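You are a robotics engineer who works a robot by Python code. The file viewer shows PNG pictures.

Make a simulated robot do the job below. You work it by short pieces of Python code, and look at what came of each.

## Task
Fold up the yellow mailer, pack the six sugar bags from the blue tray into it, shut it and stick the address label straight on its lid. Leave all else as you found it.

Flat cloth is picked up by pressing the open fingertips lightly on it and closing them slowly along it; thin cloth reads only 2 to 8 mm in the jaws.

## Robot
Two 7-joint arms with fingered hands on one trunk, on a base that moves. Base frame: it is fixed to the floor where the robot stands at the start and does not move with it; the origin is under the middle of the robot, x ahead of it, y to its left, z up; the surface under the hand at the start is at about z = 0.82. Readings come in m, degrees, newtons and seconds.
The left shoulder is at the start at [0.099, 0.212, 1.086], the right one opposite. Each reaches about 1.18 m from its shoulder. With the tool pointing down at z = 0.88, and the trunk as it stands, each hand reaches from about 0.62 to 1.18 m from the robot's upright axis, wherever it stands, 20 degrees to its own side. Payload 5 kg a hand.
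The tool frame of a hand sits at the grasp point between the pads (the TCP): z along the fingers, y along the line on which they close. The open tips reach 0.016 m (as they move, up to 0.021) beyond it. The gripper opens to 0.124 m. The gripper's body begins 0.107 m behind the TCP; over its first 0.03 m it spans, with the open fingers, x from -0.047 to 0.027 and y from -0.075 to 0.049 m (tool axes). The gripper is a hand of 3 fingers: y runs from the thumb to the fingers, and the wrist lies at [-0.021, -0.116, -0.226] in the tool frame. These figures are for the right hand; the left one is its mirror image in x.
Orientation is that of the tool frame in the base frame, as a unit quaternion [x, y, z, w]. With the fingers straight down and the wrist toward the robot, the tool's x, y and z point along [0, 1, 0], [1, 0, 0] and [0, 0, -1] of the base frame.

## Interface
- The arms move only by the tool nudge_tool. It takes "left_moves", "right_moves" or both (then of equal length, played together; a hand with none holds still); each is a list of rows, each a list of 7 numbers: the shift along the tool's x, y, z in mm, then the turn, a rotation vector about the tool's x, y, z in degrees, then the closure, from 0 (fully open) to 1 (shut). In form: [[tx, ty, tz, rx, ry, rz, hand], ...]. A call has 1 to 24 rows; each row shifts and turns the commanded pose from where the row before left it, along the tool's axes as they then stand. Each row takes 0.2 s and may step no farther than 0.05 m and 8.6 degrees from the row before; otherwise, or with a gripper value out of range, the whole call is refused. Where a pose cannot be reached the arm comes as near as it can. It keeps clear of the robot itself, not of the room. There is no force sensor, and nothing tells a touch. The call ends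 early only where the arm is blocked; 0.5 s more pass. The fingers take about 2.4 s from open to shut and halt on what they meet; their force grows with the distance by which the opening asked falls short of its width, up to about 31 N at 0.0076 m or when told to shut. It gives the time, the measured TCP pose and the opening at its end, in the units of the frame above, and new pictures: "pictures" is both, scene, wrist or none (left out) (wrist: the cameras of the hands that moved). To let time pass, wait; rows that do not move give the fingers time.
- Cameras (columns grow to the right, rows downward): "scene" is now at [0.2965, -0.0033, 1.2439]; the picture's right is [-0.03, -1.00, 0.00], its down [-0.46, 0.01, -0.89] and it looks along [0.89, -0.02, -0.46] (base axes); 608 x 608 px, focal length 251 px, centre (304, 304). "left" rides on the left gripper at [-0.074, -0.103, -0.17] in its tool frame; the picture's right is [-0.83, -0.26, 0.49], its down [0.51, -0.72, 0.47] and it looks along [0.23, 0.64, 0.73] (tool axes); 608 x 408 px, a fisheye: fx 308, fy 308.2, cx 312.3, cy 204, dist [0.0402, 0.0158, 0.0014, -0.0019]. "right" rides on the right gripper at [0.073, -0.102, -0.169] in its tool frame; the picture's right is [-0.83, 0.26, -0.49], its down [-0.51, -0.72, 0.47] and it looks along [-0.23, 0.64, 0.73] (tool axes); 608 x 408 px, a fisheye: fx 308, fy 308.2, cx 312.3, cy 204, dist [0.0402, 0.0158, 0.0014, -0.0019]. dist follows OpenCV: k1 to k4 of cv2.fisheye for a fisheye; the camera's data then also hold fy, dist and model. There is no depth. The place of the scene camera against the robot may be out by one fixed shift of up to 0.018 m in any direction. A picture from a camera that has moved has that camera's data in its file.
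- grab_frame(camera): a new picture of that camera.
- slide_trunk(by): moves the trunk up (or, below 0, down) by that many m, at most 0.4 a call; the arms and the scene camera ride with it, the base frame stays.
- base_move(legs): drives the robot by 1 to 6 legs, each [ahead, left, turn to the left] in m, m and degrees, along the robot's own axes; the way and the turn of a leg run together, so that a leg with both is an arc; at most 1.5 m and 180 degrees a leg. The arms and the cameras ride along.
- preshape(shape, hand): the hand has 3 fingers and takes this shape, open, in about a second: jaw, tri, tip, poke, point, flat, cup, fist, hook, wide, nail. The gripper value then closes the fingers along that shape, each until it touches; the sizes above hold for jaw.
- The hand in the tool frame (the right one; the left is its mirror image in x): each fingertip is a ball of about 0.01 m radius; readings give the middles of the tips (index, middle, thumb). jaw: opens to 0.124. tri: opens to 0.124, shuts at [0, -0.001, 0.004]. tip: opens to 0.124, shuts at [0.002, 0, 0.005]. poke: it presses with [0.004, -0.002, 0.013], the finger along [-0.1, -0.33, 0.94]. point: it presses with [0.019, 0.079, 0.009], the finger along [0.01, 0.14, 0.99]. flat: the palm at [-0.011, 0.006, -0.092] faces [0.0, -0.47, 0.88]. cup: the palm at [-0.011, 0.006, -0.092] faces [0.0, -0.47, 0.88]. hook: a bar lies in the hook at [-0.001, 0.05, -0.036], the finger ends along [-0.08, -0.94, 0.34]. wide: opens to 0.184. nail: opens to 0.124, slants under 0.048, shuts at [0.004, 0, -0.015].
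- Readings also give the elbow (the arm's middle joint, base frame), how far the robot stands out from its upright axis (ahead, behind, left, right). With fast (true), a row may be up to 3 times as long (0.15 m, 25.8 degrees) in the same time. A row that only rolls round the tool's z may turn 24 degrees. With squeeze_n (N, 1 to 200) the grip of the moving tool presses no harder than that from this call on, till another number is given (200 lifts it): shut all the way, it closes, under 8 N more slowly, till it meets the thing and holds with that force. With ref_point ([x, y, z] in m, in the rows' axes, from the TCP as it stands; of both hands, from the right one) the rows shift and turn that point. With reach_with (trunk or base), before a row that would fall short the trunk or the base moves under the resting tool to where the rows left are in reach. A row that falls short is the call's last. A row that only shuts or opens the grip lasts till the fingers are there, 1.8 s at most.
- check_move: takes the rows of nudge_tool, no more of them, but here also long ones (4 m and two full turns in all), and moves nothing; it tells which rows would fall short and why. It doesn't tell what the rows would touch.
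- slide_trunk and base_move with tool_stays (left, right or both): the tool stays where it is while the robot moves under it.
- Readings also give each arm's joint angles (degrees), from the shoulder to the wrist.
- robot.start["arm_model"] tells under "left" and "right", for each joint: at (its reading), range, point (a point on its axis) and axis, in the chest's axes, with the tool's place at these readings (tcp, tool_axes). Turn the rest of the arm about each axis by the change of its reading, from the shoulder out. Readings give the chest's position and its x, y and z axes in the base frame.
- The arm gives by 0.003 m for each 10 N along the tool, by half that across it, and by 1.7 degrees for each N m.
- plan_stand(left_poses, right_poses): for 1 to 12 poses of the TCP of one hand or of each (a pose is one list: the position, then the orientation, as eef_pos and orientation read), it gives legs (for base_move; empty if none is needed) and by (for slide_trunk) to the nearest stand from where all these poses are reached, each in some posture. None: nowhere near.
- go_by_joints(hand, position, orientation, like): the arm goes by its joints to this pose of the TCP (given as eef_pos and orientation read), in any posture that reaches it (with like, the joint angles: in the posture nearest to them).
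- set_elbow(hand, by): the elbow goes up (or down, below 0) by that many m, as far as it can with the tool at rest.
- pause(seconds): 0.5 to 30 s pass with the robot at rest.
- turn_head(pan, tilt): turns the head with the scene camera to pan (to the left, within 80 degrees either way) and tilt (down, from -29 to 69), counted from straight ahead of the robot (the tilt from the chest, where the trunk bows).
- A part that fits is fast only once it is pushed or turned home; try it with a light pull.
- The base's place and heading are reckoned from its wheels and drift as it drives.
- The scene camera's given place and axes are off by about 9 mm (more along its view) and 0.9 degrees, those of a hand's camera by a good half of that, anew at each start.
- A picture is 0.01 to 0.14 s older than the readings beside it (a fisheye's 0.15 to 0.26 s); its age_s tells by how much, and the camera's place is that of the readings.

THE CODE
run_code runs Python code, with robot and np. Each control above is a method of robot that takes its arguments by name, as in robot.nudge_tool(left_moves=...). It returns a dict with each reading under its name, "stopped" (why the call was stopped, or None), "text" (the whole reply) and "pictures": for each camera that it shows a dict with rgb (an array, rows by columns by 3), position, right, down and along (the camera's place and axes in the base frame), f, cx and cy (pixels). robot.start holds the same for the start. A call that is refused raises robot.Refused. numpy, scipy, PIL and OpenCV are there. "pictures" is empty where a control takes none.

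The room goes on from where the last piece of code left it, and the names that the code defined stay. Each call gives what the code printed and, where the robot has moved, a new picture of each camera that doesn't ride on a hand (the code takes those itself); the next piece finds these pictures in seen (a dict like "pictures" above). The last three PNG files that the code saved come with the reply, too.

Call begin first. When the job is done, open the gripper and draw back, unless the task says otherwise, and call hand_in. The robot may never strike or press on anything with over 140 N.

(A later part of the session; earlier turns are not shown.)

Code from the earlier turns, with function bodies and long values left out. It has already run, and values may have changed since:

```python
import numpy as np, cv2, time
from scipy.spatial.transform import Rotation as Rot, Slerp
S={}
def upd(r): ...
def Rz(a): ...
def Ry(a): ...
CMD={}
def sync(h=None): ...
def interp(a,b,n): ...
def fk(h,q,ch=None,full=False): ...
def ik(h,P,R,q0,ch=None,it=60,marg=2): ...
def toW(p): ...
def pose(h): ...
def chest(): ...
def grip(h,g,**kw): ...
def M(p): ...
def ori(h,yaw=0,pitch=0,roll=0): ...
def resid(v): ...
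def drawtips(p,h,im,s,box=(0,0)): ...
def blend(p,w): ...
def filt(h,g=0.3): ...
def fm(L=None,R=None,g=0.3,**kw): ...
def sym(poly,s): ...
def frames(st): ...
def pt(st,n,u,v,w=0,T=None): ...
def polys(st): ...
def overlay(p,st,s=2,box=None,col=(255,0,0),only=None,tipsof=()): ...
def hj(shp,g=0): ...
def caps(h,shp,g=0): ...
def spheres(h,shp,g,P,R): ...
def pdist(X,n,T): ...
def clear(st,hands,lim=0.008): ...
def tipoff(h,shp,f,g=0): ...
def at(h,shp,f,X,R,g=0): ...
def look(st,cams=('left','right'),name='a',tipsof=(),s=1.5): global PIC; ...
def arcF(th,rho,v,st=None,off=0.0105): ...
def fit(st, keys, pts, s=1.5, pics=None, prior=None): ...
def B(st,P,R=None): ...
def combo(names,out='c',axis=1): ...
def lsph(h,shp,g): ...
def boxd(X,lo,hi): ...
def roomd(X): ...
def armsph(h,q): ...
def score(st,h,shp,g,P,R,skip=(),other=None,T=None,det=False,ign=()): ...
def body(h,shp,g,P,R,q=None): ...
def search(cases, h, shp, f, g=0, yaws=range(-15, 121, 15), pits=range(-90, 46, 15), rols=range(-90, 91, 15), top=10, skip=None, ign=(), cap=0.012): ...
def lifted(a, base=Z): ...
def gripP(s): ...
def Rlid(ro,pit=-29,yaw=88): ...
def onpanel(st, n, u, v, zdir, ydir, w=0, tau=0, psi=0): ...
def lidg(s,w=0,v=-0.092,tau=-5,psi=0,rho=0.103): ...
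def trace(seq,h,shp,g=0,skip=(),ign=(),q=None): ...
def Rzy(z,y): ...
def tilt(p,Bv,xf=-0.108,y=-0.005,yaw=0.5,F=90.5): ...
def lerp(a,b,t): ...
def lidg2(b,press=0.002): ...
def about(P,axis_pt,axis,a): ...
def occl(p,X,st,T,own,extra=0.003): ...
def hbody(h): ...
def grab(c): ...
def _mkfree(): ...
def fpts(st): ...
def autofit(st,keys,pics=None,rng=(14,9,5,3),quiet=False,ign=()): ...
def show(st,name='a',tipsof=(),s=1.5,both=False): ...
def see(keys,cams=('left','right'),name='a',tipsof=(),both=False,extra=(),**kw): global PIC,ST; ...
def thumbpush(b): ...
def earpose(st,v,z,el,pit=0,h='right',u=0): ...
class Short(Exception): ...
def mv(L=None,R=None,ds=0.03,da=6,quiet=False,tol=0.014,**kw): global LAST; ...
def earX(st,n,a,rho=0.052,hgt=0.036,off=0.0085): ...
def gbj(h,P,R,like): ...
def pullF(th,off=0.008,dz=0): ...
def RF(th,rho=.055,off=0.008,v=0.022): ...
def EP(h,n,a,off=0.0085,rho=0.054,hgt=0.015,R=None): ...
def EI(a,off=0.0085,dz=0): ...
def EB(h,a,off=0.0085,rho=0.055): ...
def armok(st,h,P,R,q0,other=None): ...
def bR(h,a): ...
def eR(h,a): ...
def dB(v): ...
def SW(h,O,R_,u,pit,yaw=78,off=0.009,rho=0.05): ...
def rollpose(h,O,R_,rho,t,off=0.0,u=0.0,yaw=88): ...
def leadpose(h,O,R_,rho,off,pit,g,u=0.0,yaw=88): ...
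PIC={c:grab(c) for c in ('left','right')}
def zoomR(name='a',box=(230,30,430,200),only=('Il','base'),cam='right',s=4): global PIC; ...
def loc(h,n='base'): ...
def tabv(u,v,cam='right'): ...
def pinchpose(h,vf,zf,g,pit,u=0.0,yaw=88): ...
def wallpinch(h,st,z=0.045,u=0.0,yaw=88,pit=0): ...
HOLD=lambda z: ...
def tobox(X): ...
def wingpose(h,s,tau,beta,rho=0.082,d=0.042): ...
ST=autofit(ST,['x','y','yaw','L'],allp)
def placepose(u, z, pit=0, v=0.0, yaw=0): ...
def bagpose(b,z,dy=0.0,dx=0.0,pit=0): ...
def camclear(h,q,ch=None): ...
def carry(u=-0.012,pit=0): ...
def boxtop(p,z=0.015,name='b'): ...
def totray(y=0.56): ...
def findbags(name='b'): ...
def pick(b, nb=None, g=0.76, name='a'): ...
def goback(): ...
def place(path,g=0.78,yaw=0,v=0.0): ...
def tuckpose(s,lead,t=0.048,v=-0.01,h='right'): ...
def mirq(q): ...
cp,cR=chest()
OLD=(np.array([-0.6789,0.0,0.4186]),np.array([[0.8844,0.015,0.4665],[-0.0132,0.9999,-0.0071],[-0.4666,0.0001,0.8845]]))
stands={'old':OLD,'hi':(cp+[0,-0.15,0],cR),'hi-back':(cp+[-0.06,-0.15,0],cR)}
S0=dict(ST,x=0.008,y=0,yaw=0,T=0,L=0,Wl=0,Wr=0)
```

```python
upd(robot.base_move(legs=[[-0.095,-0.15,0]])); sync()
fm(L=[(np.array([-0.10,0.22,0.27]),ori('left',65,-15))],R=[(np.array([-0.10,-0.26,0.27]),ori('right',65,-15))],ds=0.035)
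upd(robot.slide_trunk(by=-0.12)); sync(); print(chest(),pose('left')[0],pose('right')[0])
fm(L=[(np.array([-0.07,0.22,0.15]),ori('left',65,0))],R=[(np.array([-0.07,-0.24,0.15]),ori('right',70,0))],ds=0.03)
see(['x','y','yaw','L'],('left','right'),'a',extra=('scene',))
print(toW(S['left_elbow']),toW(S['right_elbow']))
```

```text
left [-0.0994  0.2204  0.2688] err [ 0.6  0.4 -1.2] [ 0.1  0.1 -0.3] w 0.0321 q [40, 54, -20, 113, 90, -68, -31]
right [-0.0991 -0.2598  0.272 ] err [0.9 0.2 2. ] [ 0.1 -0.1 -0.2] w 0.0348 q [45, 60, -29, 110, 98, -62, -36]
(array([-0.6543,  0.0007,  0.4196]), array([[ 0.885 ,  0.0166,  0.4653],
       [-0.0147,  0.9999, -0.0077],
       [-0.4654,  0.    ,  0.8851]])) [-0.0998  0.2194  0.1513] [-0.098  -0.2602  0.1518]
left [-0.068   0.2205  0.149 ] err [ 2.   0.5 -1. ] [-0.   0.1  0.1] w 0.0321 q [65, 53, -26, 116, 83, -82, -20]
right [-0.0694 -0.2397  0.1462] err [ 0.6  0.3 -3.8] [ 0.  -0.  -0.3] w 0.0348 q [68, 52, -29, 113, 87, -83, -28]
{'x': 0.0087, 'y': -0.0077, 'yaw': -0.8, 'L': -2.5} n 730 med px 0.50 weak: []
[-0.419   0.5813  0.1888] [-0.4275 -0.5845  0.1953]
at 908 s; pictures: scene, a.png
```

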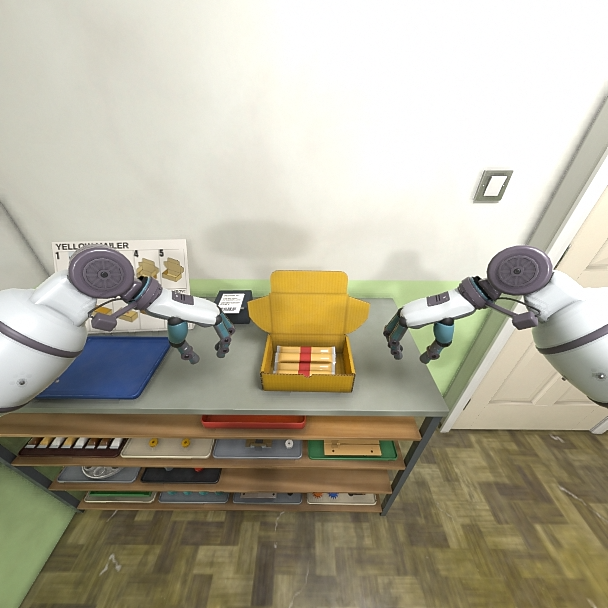

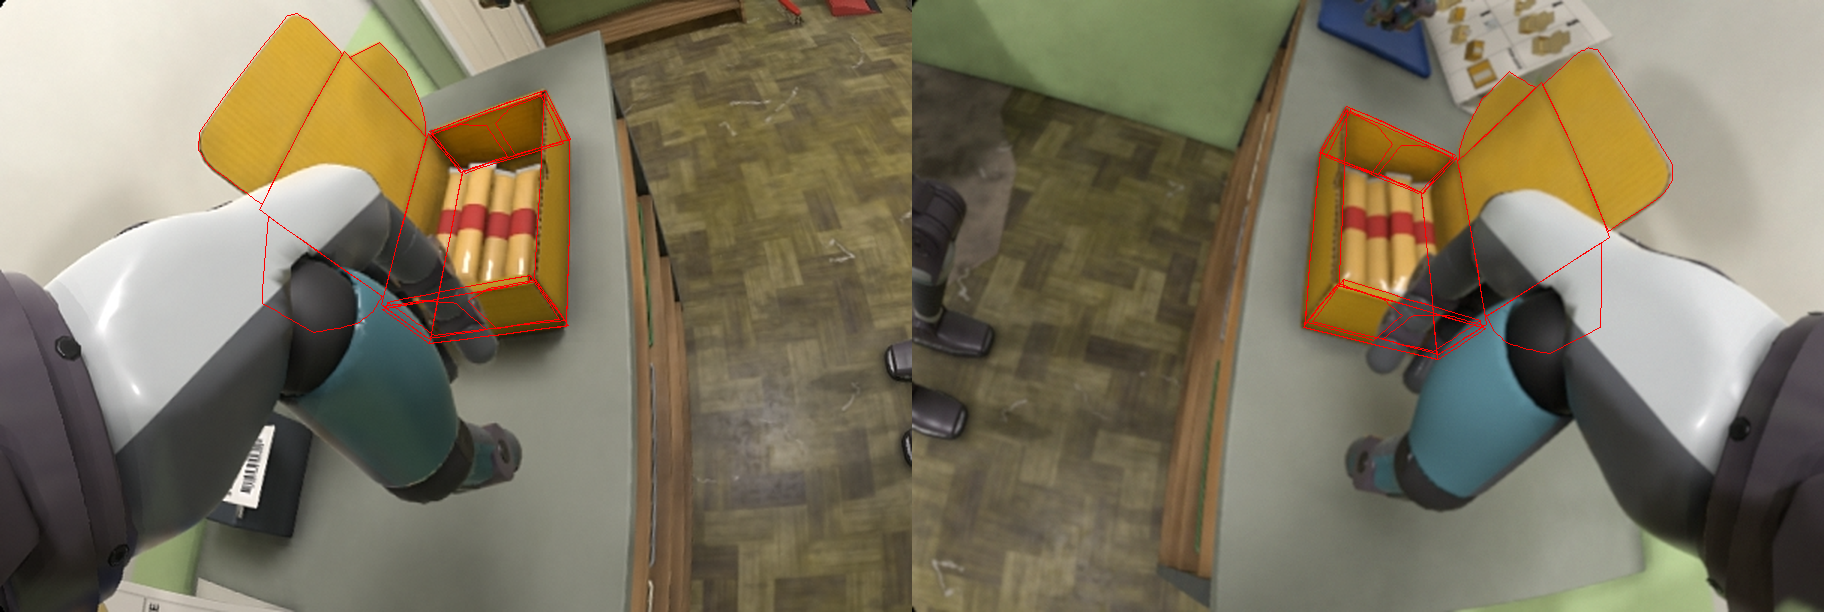

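```python
LH=wallpinch('left',ST,0.056,u=-0.015)
oth=body('left','jaw',0.95,*LH)
print(clear(ST,{'left':('jaw',0.76,*LH)},0.012))
TK=[(0,-2.5,8),(10,-2,10),(25,0,8),(45,2,4),(65,4,0),(85,5,-5),(100,5,-10)]
seq=[]
s=dict(ST,T=0); P,R=tuckpose(s,8,v=-0.02)
PRE=[(np.array([-0.06,-0.15,0.30]),ori('right',35,-10)),(P+[-0.012,0,0.07],R),(P,R)]
a=CMD['right']
for b in PRE:
    seq+=[('pre',ST,e,oth) for e in interp(a,b,3)]; a=b
trace(seq,'right','jaw',0.7)
q=S['right_joint angles']
for e in seq: q,_=ik('right',*e[2],q)
for T,L,lead in TK:
    s=dict(ST,T=T,L=L); e=tuckpose(s,lead,v=-0.02); q,er,d=armok(s,'right',*e,q,oth)
    print(T,clear(s,{'right':('jaw',0.98,*e),'left':('jaw',0.95,*LH)},0.01),'arm %.0f'%(d*1000),er<1e-3,q.round())
```

```text
['l.m3-Fel 11', 'l.t3-Ol 10', 'l.m3-Il 9']
pre 113 m2-Wr arm 278  [ 70.  52. -28. 118.  81. -81. -11.]
pre 117 m1-T arm 296  [ 75.  50. -28. 123.  74. -81.   6.]
pre 121 m2-T arm 303  [ 80.  47. -30. 127.  65. -86.  23.]
pre 76 m3-T arm 259  [ 88.  38. -37. 121.  54. -94.  34.]
pre 43 m3-T arm 236  [  94.   30.  -43.  113.   45. -101.   44.]
pre 45 m3-T arm 202  [  99.   22.  -48.  103.   38. -106.   52.]
pre 25 m3-T arm 188  [  98.   22.  -49.  103.   37. -105.   52.]
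pre 13 m3-T arm 174  [  96.   23.  -50.  103.   36. -103.   52.]
pre 17 t3-T arm 162  [  94.   23.  -51.  103.   35. -101.   52.]
0 ['r.t3-T -2', 'l.m3-Fel -1', 'l.m3-Bel 1', 'l.t3-Ol -3', 'l.i2-Sl 3', 'l.m3-Il -3'] arm 162 True [  94.   23.  -51.  103.   35. -101.   52.]
10 ['r.t3-T -2', 'l.m3-Fel -1', 'l.m3-Bel 1', 'l.t3-Ol -3', 'l.i2-Sl 3', 'l.m3-Il -3'] arm 175 True [ 91.  26. -53. 112.  24. -96.  57.]
25 ['r.t3-T -2', 'l.m3-Fel -1', 'l.m3-Bel 1', 'l.t3-Ol -3', 'l.i2-Sl 3', 'l.m3-Il -3'] arm 188 True [ 87.  30. -58. 121.   8. -90.  62.]
45 ['r.t3-T -2', 'l.m3-Fel -1', 'l.m3-Bel 1', 'l.t3-Ol -3', 'l.i2-Sl 3', 'l.m3-Il -3'] arm 185 True [ 81.  34. -65. 127. -17. -84.  70.]
65 ['r.t3-T -2', 'l.m3-Fel -1', 'l.m3-Bel 1', 'l.t3-Ol -3', 'l.i2-Sl 3', 'l.m3-Il -3'] arm 158 True [ 74.  35. -71. 125. -45. -77.  80.]
85 ['r.t3-T -2', 'l.m3-Fel -1', 'l.m3-Bel 1', 'l.t3-Ol -3', 'l.i2-Sl 3', 'l.m3-Il -3'] arm 111 True [ 70.  35. -75. 118. -70. -75.  94.]
100 ['r.t3-T -2', 'l.palm-T 5', 'l.m3-Fel -1', 'l.m3-Bel 1', 'l.t3-Ol -3', 'l.i2-Sl 3', 'l.m3-Il -3'] arm 60 True [ 69.  34. -77. 111. -84. -77. 102.]
at 908 s; pictures: none, as the robot has not moved
```

```python
LH=wallpinch('left',ST,0.053,u=-0.036)
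print(clear(dict(ST,T=100,L=5),{'left':('jaw',0.95,*LH)},0.02))
fm(L=[wallpinch('left',ST,0.12,u=-0.036)+(0.77,)],R=[PRE[0]+(0.7,)],ds=0.03)
fm(L=[LH],R=[PRE[1]],ds=0.015)
grip('left',1,squeeze_n=20)
see(['x','y','yaw','L','T'],('left','right'),'a',extra=('scene',),tipsof=('right',))
```

```text
['l.i2-F 13', 'l.palm-T 15', 'l.m3-Fel -2', 'l.m3-Bel 18', 'l.t3-Ol -3', 'l.i2-Sl 3', 'l.m3-Il -3']
left [-0.025   0.105   0.1191] err [ 0.7 -0.3 -0.9] [0.1 0.2 0.2] w 0.0291 q [75, 37, -37, 103, 85, -89, -39]
right [-0.0594 -0.1495  0.2999] err [ 0.6  0.5 -0.1] [0.2 0.2 0. ] w 0.0366 q [80, 46, -29, 126, 65, -87, 22]
left [-0.0236  0.1058  0.0558] err [2.1 0.5 2.8] [-0.  -0.2 -0.2] w 0.0291 q [71, 37, -39, 101, 82, -85, -44]
right [ 0.0829 -0.0274  0.3297] err [-0.  -0.5 -0.4] [ 0.   0.  -0.1] w 0.0366 q [98, 21, -47, 103, 37, -107, 51]
{'x': 0.0076, 'y': -0.0074, 'yaw': -1.3, 'L': -4.3, 'T': 3.8} n 541 med px 0.51 weak: []
at 917 s; pictures: scene, a.png
```

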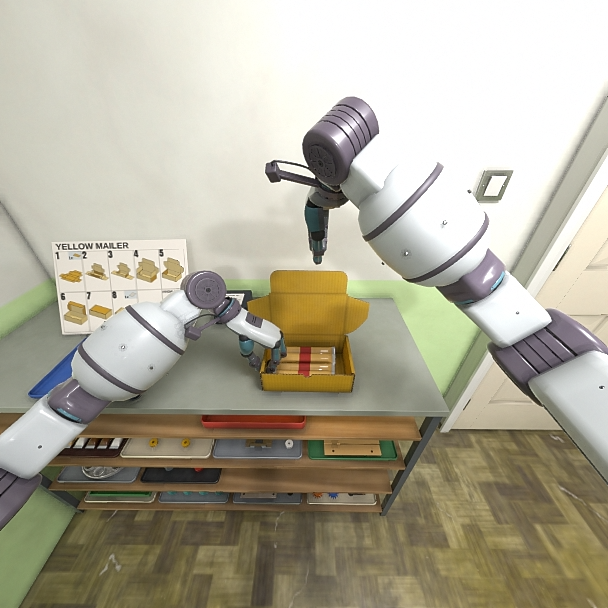

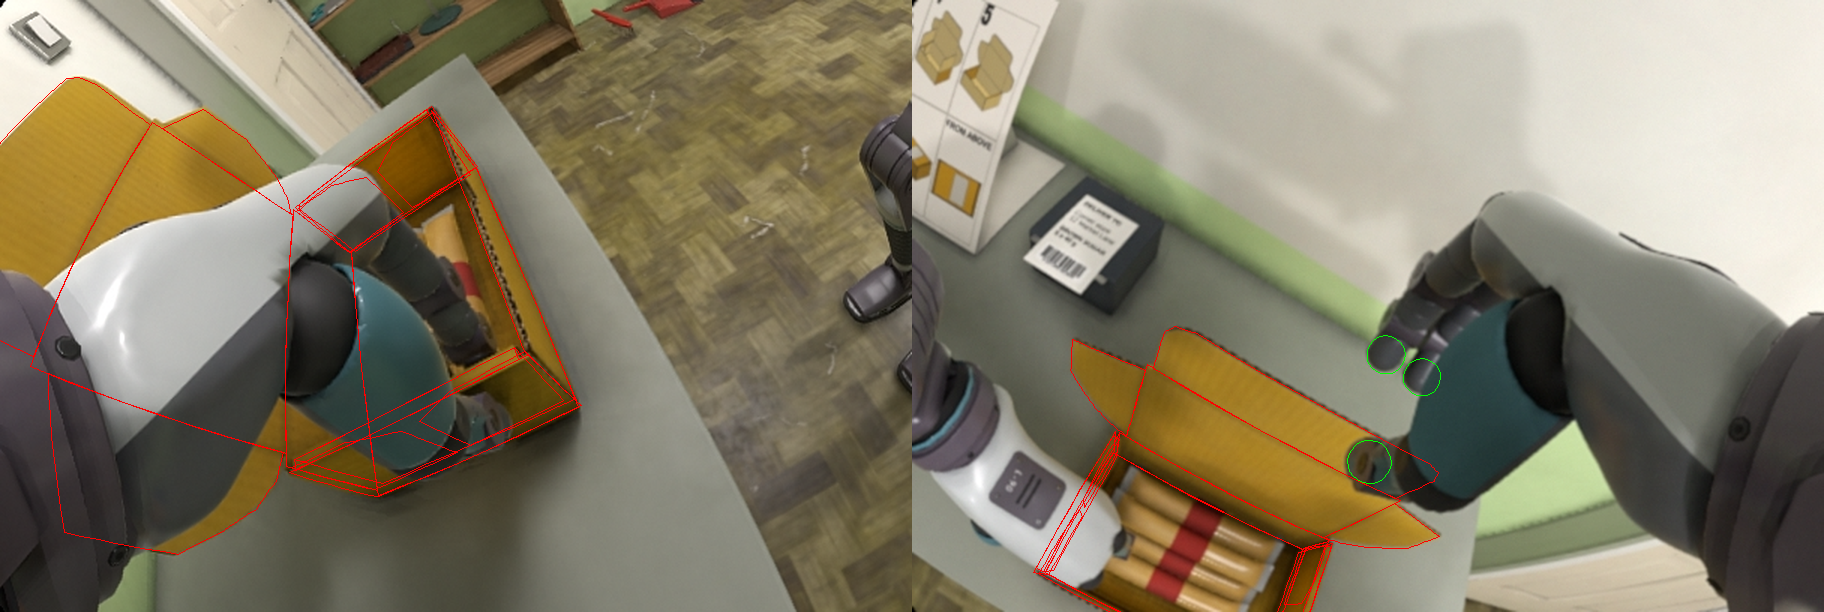

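```python
fm(R=[tuckpose(ST,6,v=-0.02)],ds=0.012)
grip('right',1,squeeze_n=25); print(S['right_width'],loc('right','T'))
mv(R=[tuckpose(dict(ST,T=T,L=L),lead,v=-0.02)+(1,) for T,L,lead in TK[1:4]],ds=0.006,da=3)
ST.update(T=45,L=2)
see(['x','y','yaw','L','T'],('left','right'),'a',extra=('scene',),both=True); print(S['right_width'],loc('right','T'))
```

```text
right [ 0.0951 -0.0278  0.2599] err [-1.1 -0.4  0.1] [-0.   0.3 -0.1] w 0.0366 q [94, 22, -49, 103, 34, -102, 52]
0.0 [[ 0.3249 -0.0031 -0.0046]
 [ 0.3267 -0.0352 -0.0053]
 [ 0.325  -0.0169  0.0126]]
right [ 0.04   -0.0267  0.2509] err [-1.8 -0.5  5.6] [ 0.1 -0.2  0.2] w 0.0 q [80, 33, -63, 127, -17, -84, 69]
{'x': 0.009, 'y': -0.0085, 'yaw': 1.1, 'L': 9.8, 'T': 23.3} n 296 med px 0.51 weak: []
0.0 [[ 0.3242 -0.0104 -0.0128]
 [ 0.3243 -0.0341 -0.0128]
 [ 0.3216 -0.0186  0.0045]]
at 925 s; pictures: scene, a.png
```

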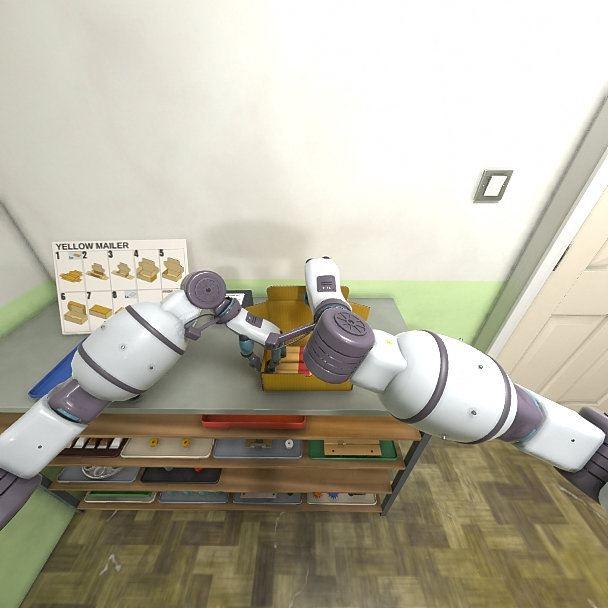

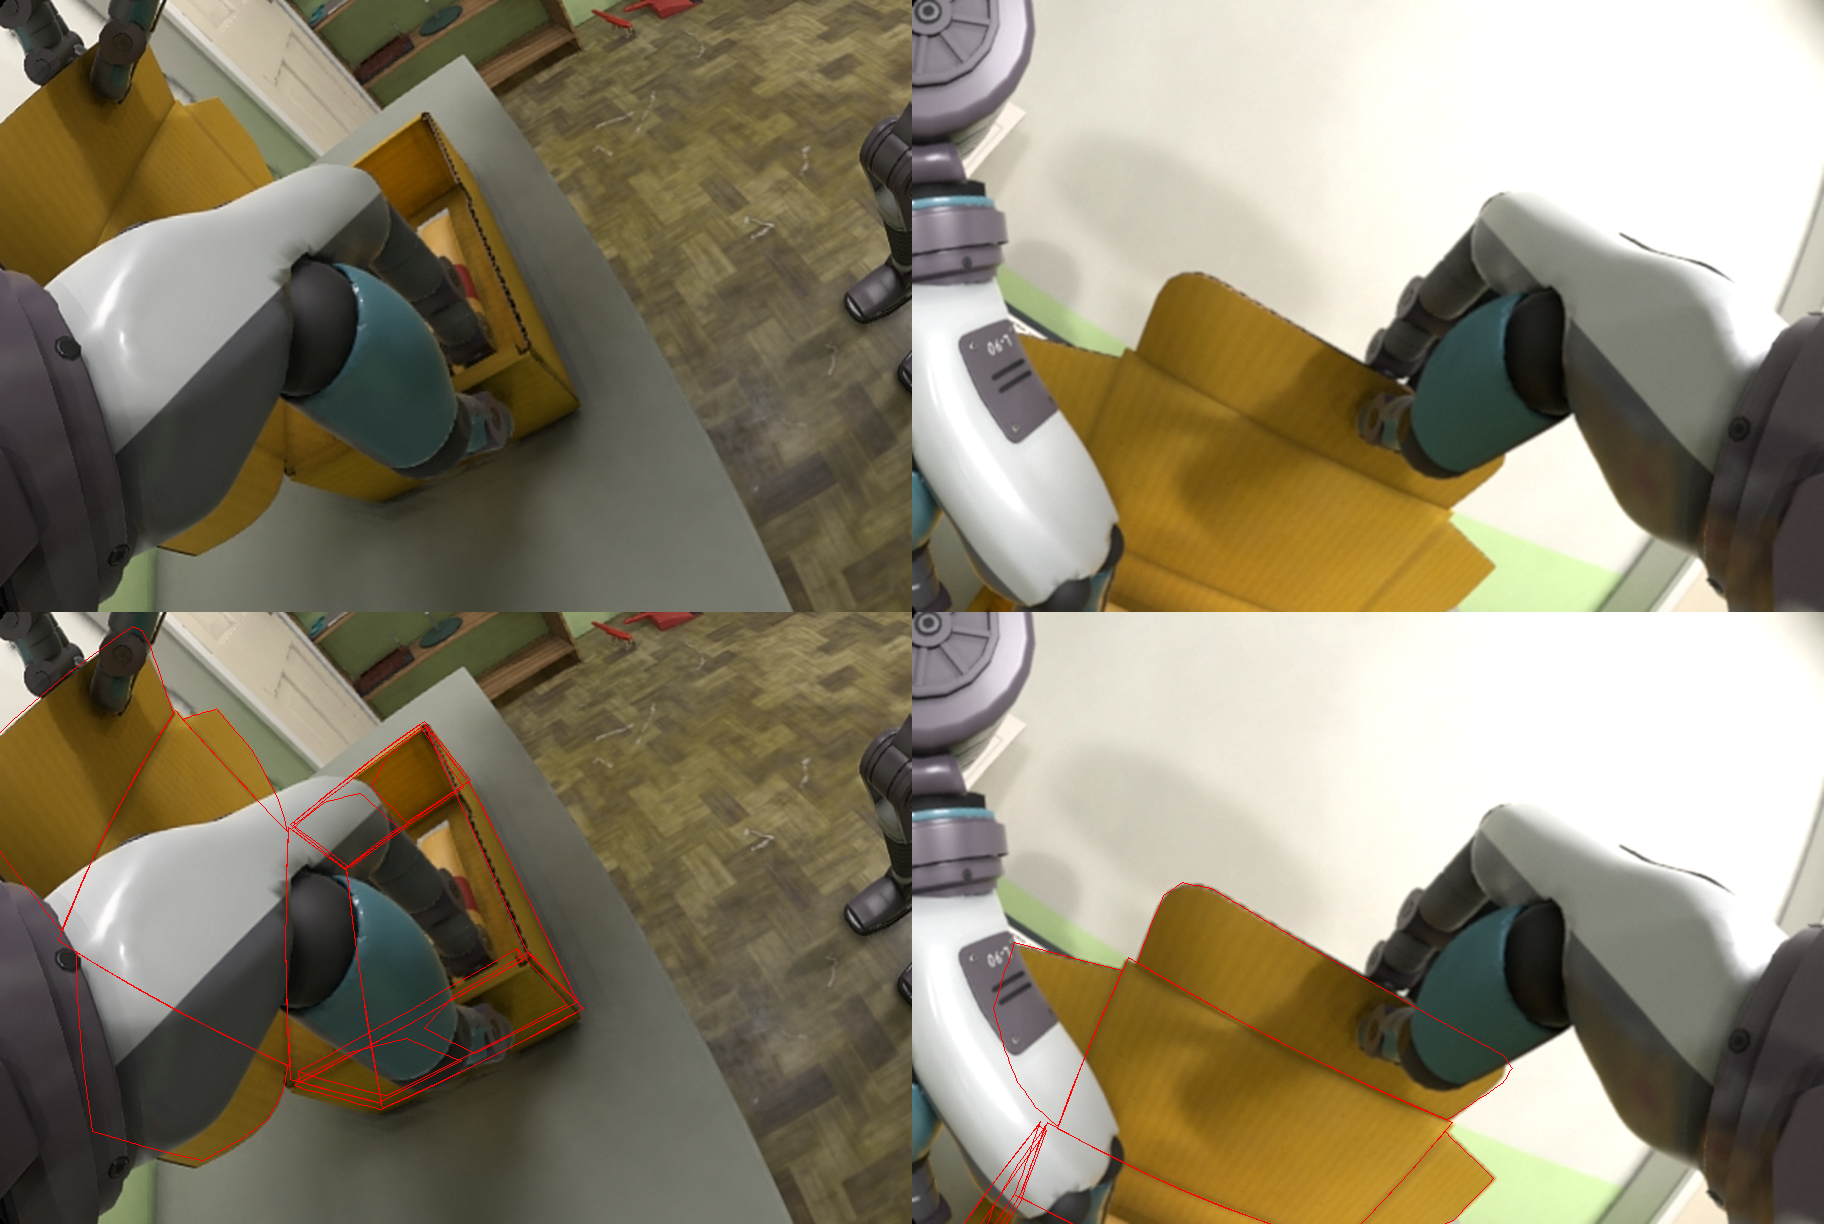

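```python
mv(R=[tuckpose(dict(ST,T=T,L=L),lead,v=-0.019)+(1,) for T,L,lead in ((55,4,4),(68,6,0))],ds=0.005,da=3)
ST.update(T=58,L=9)
see(['x','y','yaw','L','T'],('left','right'),'a',extra=('scene',),both=True); print(S['right_width'],loc('right','T'))
```

```text
right [ 0.0198 -0.0254  0.2288] err [-1.9 -0.2  4.6] [-0.  -0.5  0. ] w 0.0002 q [72, 36, -71, 125, -53, -74, 84]
{'x': 0.01, 'y': -0.0056, 'yaw': 0.7, 'L': 8.6, 'T': 55.9} n 327 med px 0.49 weak: []
0.0002 [[ 0.325  -0.0112 -0.0068]
 [ 0.3255 -0.0354 -0.0074]
 [ 0.3246 -0.02    0.0104]]
at 927 s; pictures: scene, a.png
```

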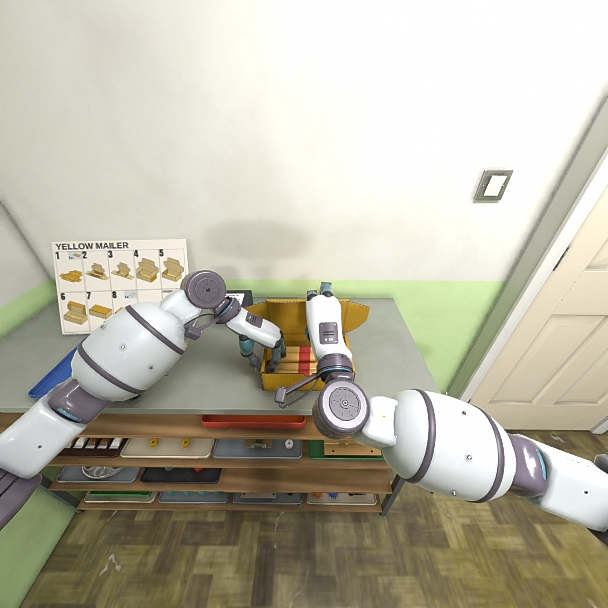

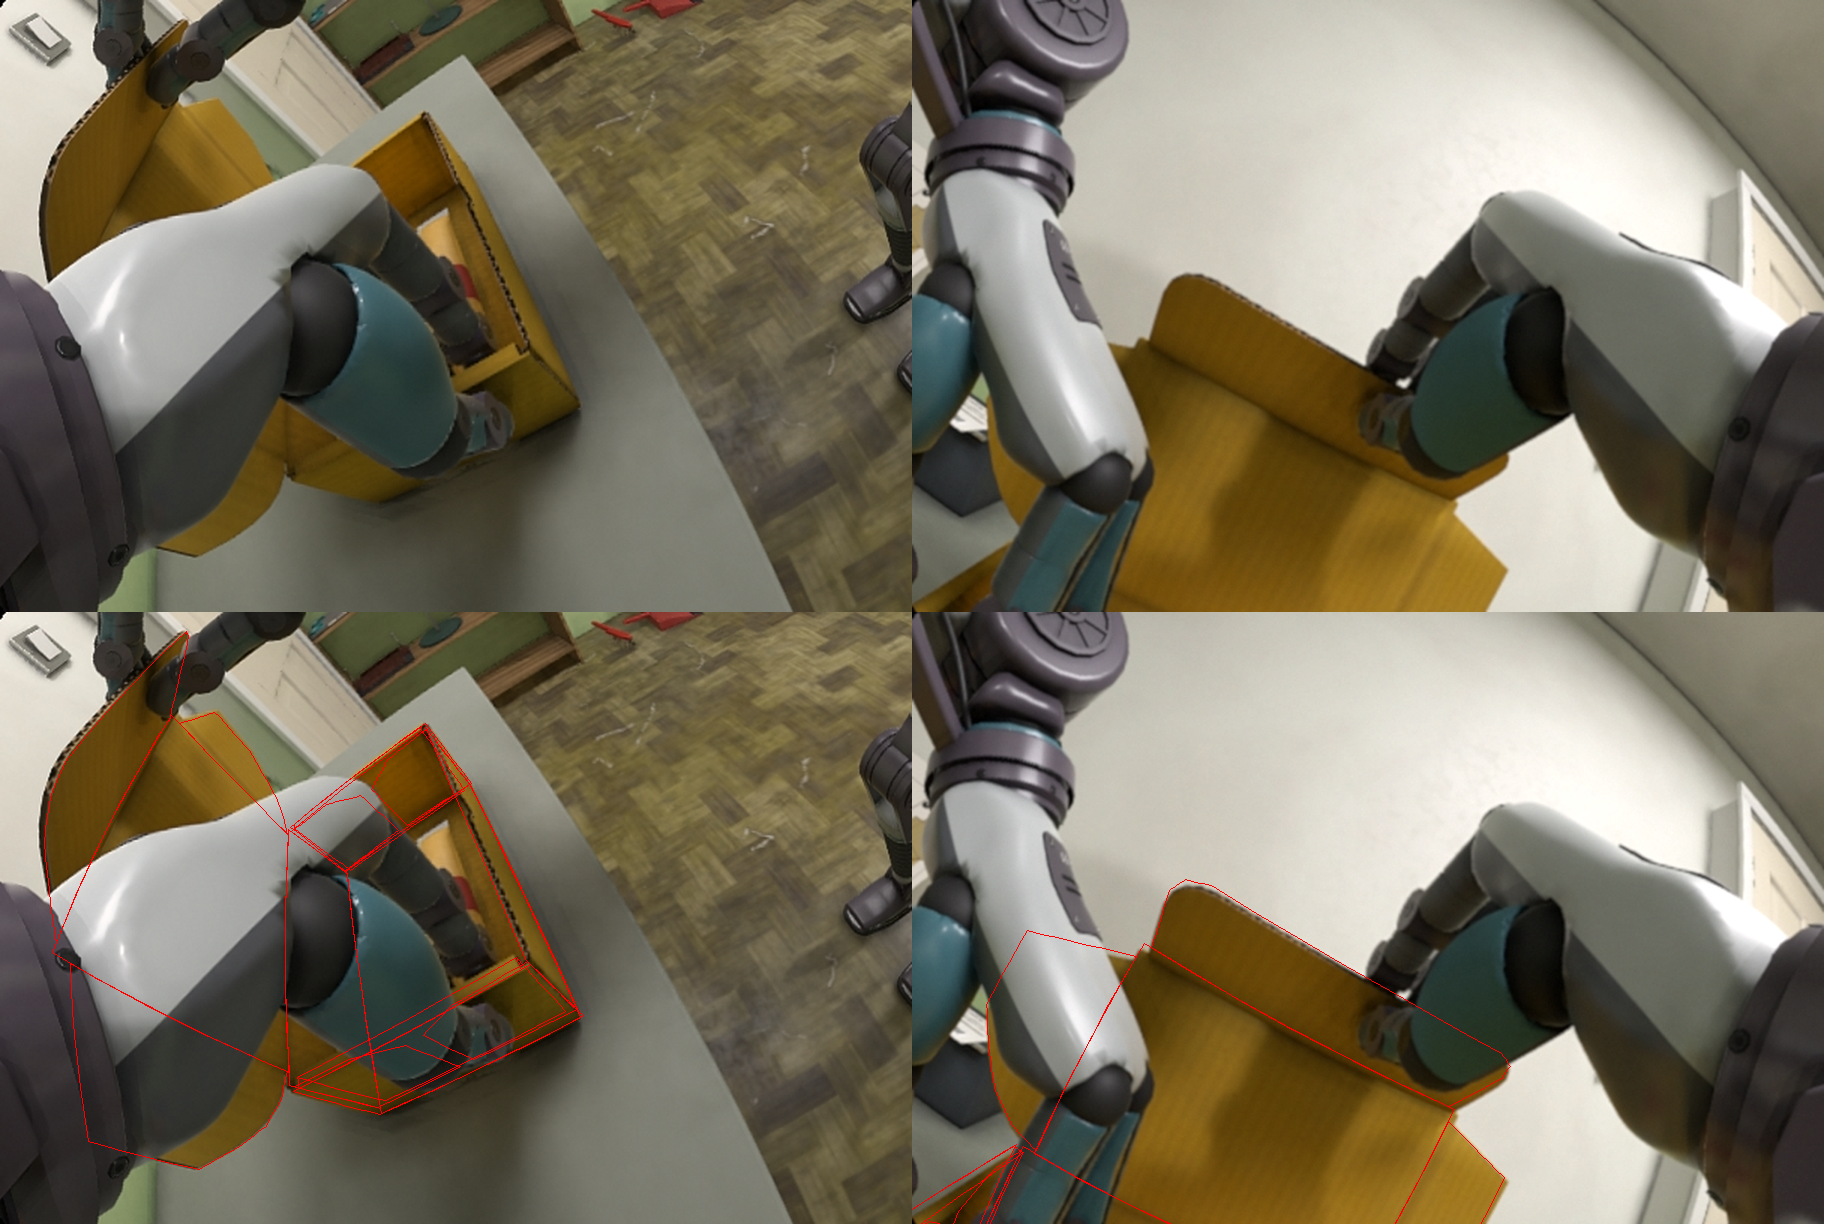

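```python
oth=body('left','jaw',0.95,*CMD['left'])
TK2=((85,6,-6),(103,5,-14))
q=S['right_joint angles']
for T,L,lead in TK2:
    s=dict(ST,T=T,L=L); e=tuckpose(s,lead,v=-0.02); q,er,d=armok(s,'right',*e,q,oth)
    print(T,clear(s,{'right':('jaw',0.98,*e),'left':('jaw',0.95,*CMD['left'])},0.015),'arm %.0f'%(d*1000),er<1e-3,q.round())
mv(R=[tuckpose(dict(ST,T=T,L=L),lead,v=-0.02)+(1,) for T,L,lead in TK2],ds=0.005,da=3)
ST.update(T=95,L=5)
see(['x','y','yaw','L','T'],('left','right'),'a',extra=('scene',),both=True); print(S['right_width'],loc('right','T'))
```

```text
85 ['r.t3-T -2', 'l.m3-Fel -0', 'l.t3-Ol -4', 'l.i2-Sl 4', 'l.m3-Il -1'] arm 111 True [ 69.  35. -73. 118. -71. -73.  94.]
103 ['r.t3-T -2', 'l.palm-T 11', 'l.m3-Fel -0', 'l.t3-Ol -4', 'l.i2-Sl 4', 'l.m3-Il -1'] arm 60 True [ 68.  34. -75. 111. -84. -75. 103.]
right [ 0.0229 -0.0244  0.1998] err [-1.2 -1.   5.2] [-0.  -0.2  0.1] w 0.0 q [68, 34, -76, 111, -84, -75, 103]
{'x': 0.0107, 'y': -0.0047, 'yaw': 0.6, 'L': 4.0, 'T': 96.5} n 367 med px 0.50 weak: []
0.0 [[ 0.3261 -0.0108 -0.0074]
 [ 0.3277 -0.0363 -0.0081]
 [ 0.3304 -0.0186  0.0089]]
at 929 s; pictures: scene, a.png
```

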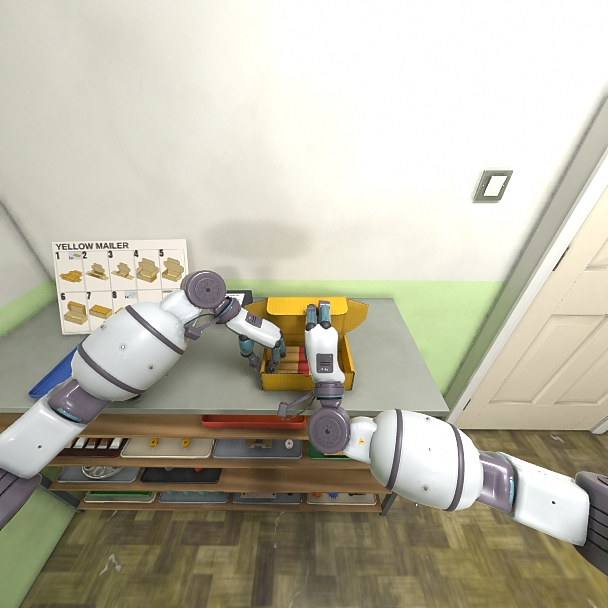

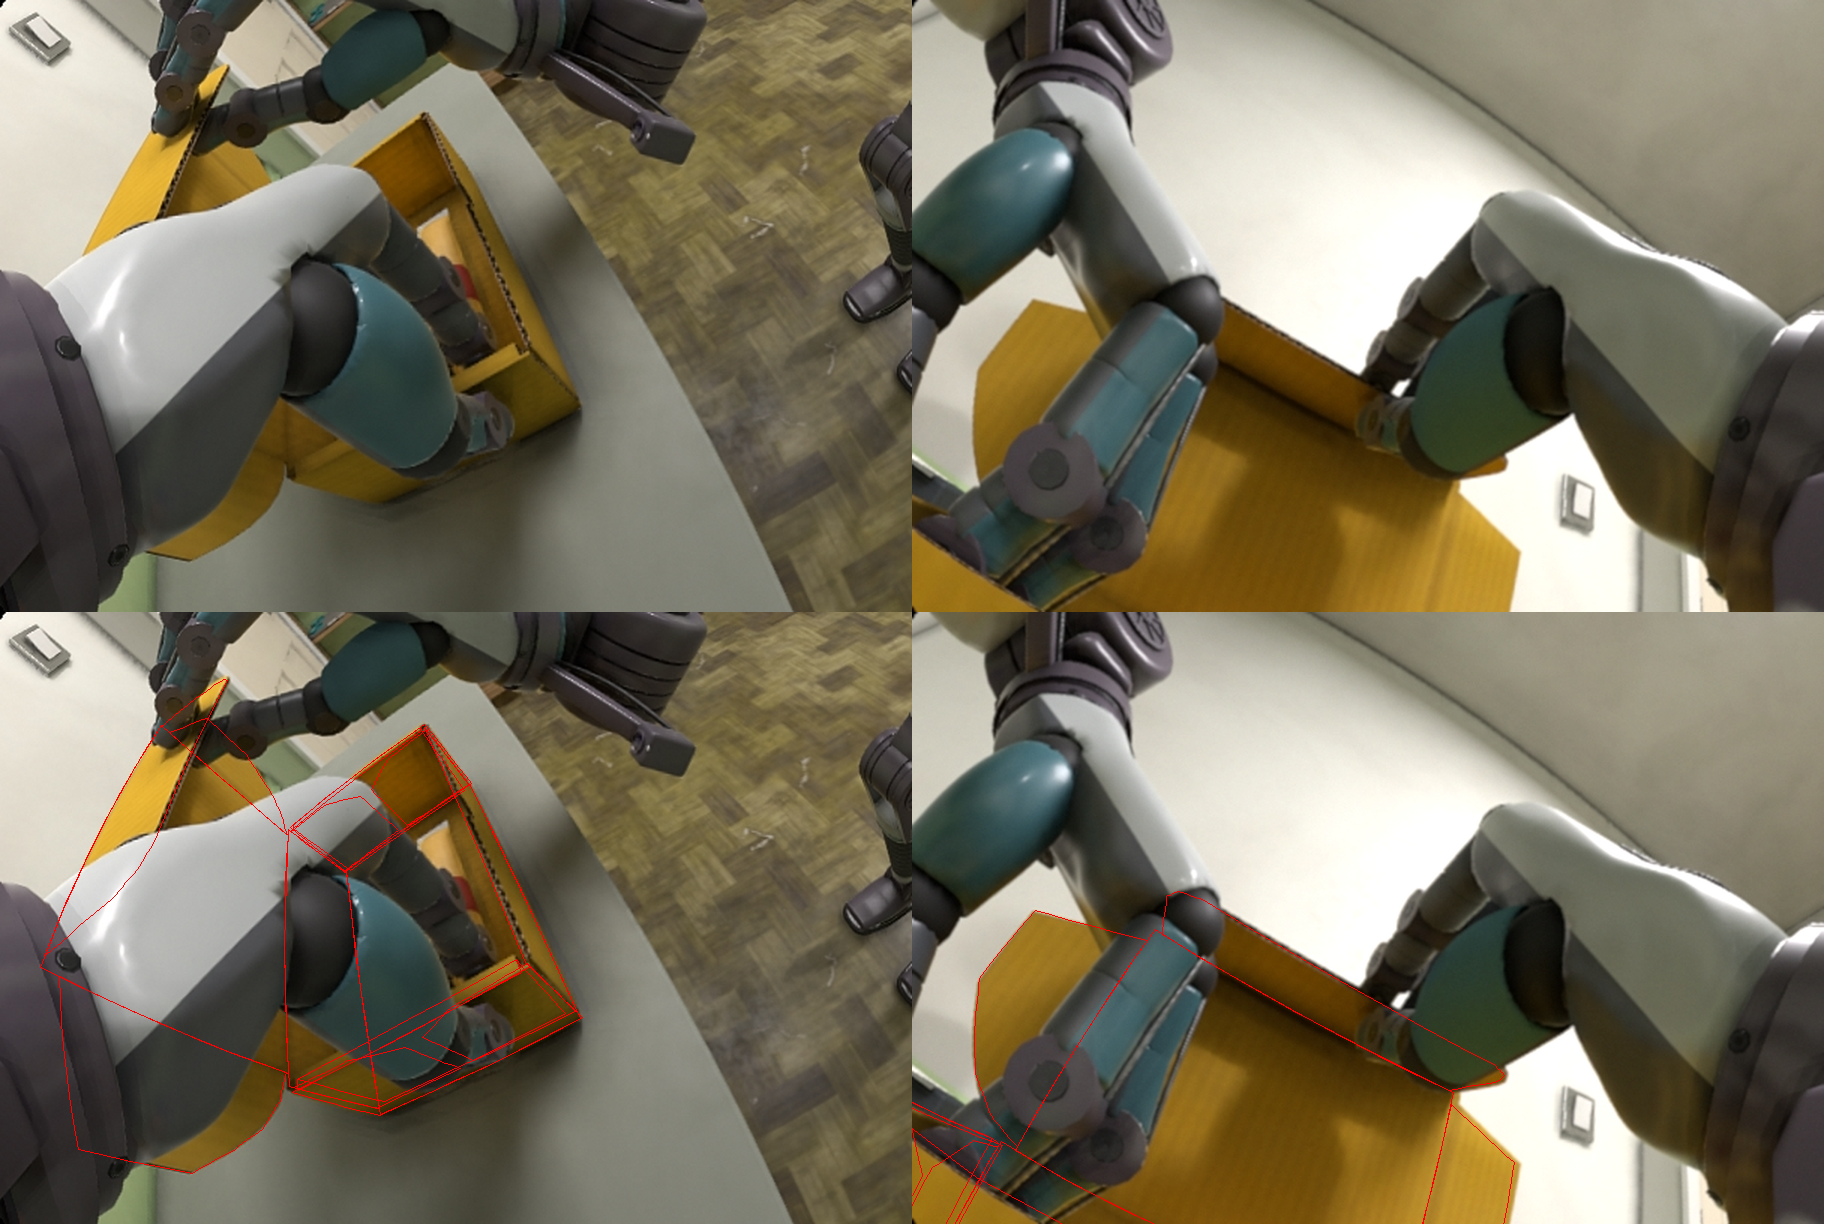

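```python
mv(R=[tuckpose(dict(ST,T=T,L=L),lead,v=-0.022,t=0.05)+(1,) for T,L,lead in ((85,2,-10),(72,0,-6))],ds=0.005,da=3)
grip('right',0.68)
P,R=CMD['right']
fm(R=[(P-R.apply([0,0,0.06]),R)],ds=0.012)
grip('left',0.77)
fm(L=[(CMD['left'][0]+[-0.01,0,0.05],CMD['left'][1]),(np.array([-0.08,0.22,0.14]),ori('left',65,0))],R=[(np.array([-0.08,-0.12,0.24]),ori('right',20,-40)),(np.array([-0.08,-0.24,0.16]),ori('right',65,-5))],ds=0.02)
ST.update(T=66,L=-2)
see(['x','y','yaw','L','T'],('left','right'),'a',extra=('scene',),both=True)
```

```text
right [ 0.0356 -0.0252  0.2283] err [-0.8 -0.8  1. ] [ 0.3 -0.  -0. ] w 0.0 q [74, 35, -68, 125, -40, -75, 78]
right [-0.0177 -0.0231  0.2558] err [-0.2  1.9  2.2] [ 0.3 -0.  -0. ] w 0.0398 q [73, 36, -68, 133, -40, -81, 74]
left [-0.0819  0.2204  0.1402] err [-1.9  0.4  0.2] [-0.2 -0.  -0.2] w 0.0285 q [63, 54, -26, 118, 82, -81, -20]
right [-0.0797 -0.241   0.1583] err [ 0.3 -1.  -1.7] [ 0.2 -0.  -0.2] w 0.0398 q [100, 70, -74, 116, 102, -53, -26]
{'x': 0.0101, 'y': -0.0052, 'yaw': 0.4, 'L': -2.4, 'T': 65.4} n 673 med px 0.58 weak: []
at 941 s; pictures: scene, a.png
```

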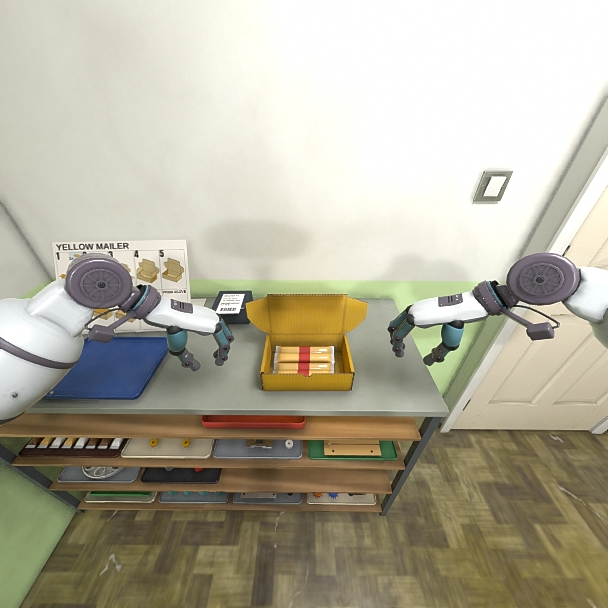

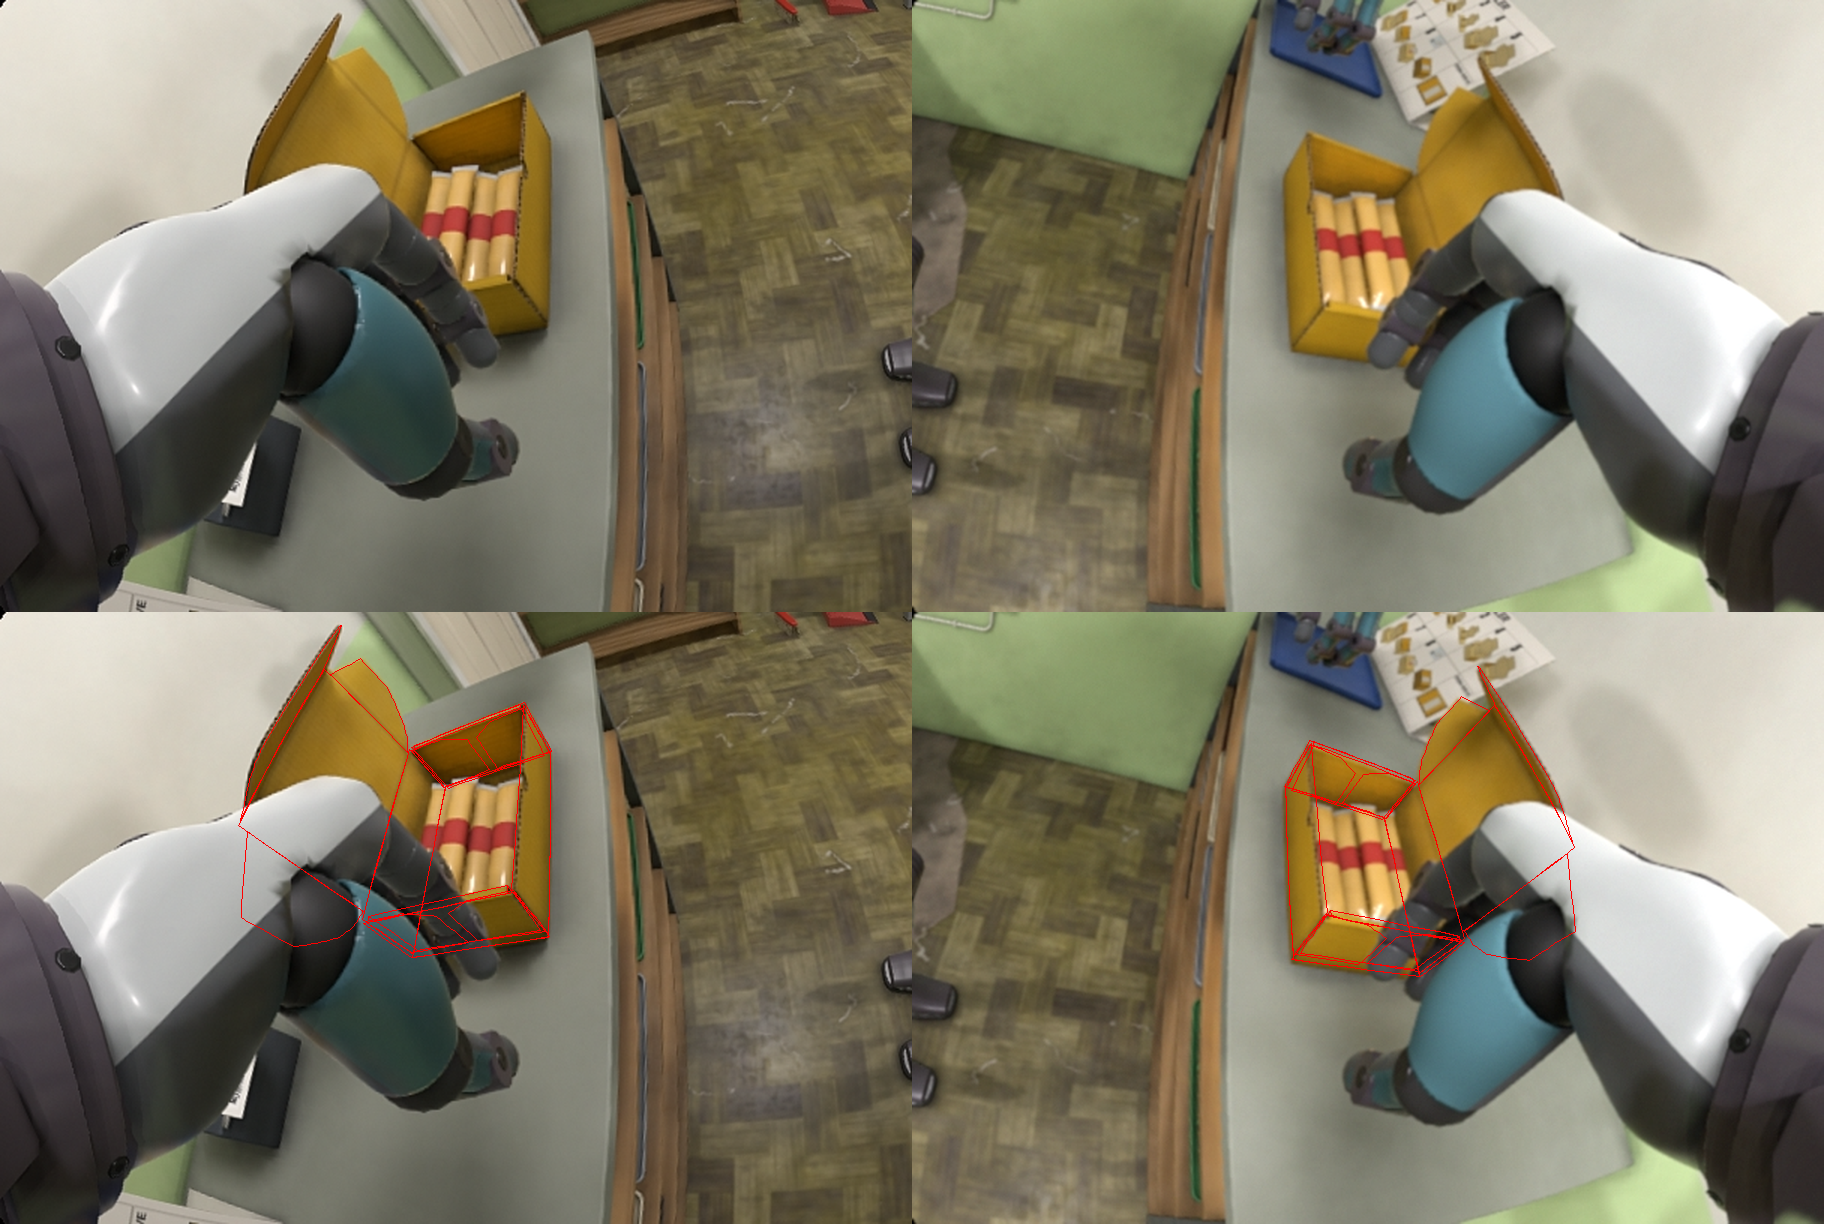

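```python
BETA,RHO,DD=42,0.08,0.044
WK=[(0,-2.4,4),(12,-1,10),(28,1,12),(45,3,10),(62,5,8),(80,7,5),(98,9,2),(98,20,2),(97,32,2),(96,42,2)]
def wp(h,W,L,tau,back=0.0,d=None):
    s=dict(ST,Wl=W,Wr=W,L=L); P,R=wingpose(h,s,tau,BETA,RHO,DD if d is None else d); return P-R.apply([0,0,back]),R
for h in ('left','right'):
    a=CMD[h]; seq=[]
    P,R=wp(h,*WK[0],back=0.06)
    for b in ((P+[-0.05,0,0.03],Rz(-25 if h=='right' else 25)*R),(P,R),wp(h,*WK[0])):
        seq+=[('pre',ST,e,None) for e in interp(a,b,3)]; a=b
    trace(seq,h,'jaw',0.72)
    q=S[h+'_joint angles']
    for e in seq: q,_=ik(h,*e[2],q)
    for W,L,tau in WK:
        s=dict(ST,Wl=W,Wr=W,L=L); e=wp(h,W,L,tau); q,er,d=armok(s,h,*e,q)
        print(W,L,[c for c in clear(s,{'left':('jaw',0.98,*wp('left',W,L,tau)),'right':('jaw',0.98,*wp('right',W,L,tau))},0.015) if c[0] in (h[0],'H')],'arm %.0f'%(d*1000),er<1e-3,q.round(),np.round(camclear(h,q),3))
```

```text
pre 98 m1-T arm 218  [ 64.  50. -23. 110.  95. -80. -56.]
pre 85 m2-T arm 191  [ 69.  44. -21.  99. 107. -89. -90.]
pre 55 t3-Wl arm 161  [  77.   37.  -23.   85.  113. -104. -121.]
pre 40 t3-Wl arm 119 IKFAIL [  82.   34.  -26.   76.  114. -112. -129.]
pre 30 t3-Wl arm 80 IKFAIL [  91.   36.  -43.   66.  122. -113. -141.]
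pre 29 t3-Wl arm 50 IKFAIL [ 106.   36.  -72.   55.  135. -113. -157.]
pre 17 t3-Wl arm 43 IKFAIL [ 105.   35.  -72.   55.  135. -112. -158.]
pre 14 t3-Wl arm 41 IKFAIL [ 104.   34.  -73.   56.  135. -110. -158.]
pre 15 m3-Wl arm 43  [ 103.   33.  -73.   56.  134. -109. -158.]
0 -2.4 ['l.t3-Wl -2'] arm 43 True [ 103.   33.  -73.   56.  134. -109. -158.] [0.027 0.108]
12 -1 ['l.m3-Wl -3'] arm 86 True [ 100.   44.  -71.   74.  135.  -88. -144.] [0.033 0.106]
28 1 ['l.m3-Wl -3'] arm 161 True [  97.   53.  -71.   90.  130.  -66. -130.] [0.03  0.107]
45 3 ['l.m3-Wl -3'] arm 179 True [  97.   58.  -74.  103.  121.  -47. -115.] [0.02  0.109]
62 5 ['l.m3-Wl -2'] arm 180 True [102.  61. -83. 113.  99. -30. -86.] [0.003 0.111]
80 7 ['l.t3-Wl -2'] arm 167 True [100.  60. -83. 121.  53. -30. -37.] [-0.008  0.111]
98 9 ['l.t3-Wl -2'] arm 156 True [ 90.  55. -74. 126.  26. -46. -11.] [-0.008  0.111]
98 20 ['l.t3-Wl -2'] arm 156 True [ 80.  55. -71. 129.   4. -44.  -5.] [-0.019  0.109]
97 32 ['l.t3-Wl -2'] arm 157 True [ 69.  55. -68. 129. -20. -40.   1.] [-0.033  0.106]
96 42 ['l.t3-Wl -2'] arm 133 True [ 58.  53. -63. 126. -43. -35.   8.] [-0.045  0.102]
pre 105 m1-T arm 285  [ 96.  67. -68. 108. 120. -56. -69.]
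pre 87 m3-T arm 267  [  94.   59.  -62.   96.  131.  -70. -104.]
pre 54 t3-Wr arm 256  [  96.   49.  -59.   82.  134.  -89. -134.]
pre 40 t3-Wr arm 212  [  98.   44.  -60.   73.  133.  -99. -141.]
pre 30 t3-Wr arm 169  [ 101.   38.  -62.   62.  132. -109. -148.]
pre 29 t3-Wr arm 127 IKFAIL [ 111.   33.  -84.   51.  142. -113. -163.]
pre 17 t3-Wr arm 128 IKFAIL [ 111.   33.  -84.   51.  141. -111. -163.]
pre 14 t3-Wr arm 128  [ 110.   32.  -84.   52.  141. -110. -164.]
pre 15 m3-Wr arm 128  [ 109.   31.  -85.   52.  141. -109. -164.]
0 -2.4 ['r.t3-Wr -2'] arm 128 True [ 109.   31.  -85.   52.  141. -109. -164.] [0.019 0.109]
12 -1 ['r.m3-Wr -3'] arm 180 True [ 107.   42.  -83.   71.  142.  -87. -150.] [0.024 0.108]
28 1 ['r.m3-Wr -3'] arm 179 True [ 106.   51.  -84.   88.  138.  -64. -137.] [0.021 0.109]
45 3 ['r.m3-Wr -3'] arm 180 True [ 107.   57.  -87.  101.  131.  -45. -122.] [0.011 0.111]
62 5 ['r.m3-Wr -2'] arm 180 True [114.  60. -98. 111. 111. -25. -96.] [-0.008  0.111]
80 7 ['r.t3-Wr -2'] arm 168 True [ 115.   59. -100.  120.   53.  -22.  -32.] [-0.022  0.109]
98 9 ['r.t3-Wr -2'] arm 156 True [100.  55. -85. 125.  25. -41.  -6.] [-0.019  0.11 ]
98 20 ['r.t3-Wr -2'] arm 156 True [ 89.  56. -81. 128.   2. -41.   1.] [-0.029  0.107]
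97 32 ['r.t3-Wr -2'] arm 157 True [ 77.  56. -77. 128. -23. -38.   8.] [-0.041  0.103]
96 42 ['r.t3-Wr -2'] arm 131 True [ 67.  55. -72. 125. -46. -35.  16.] [-0.052  0.098]
at 941 s; pictures: none, as the robot has not moved
```

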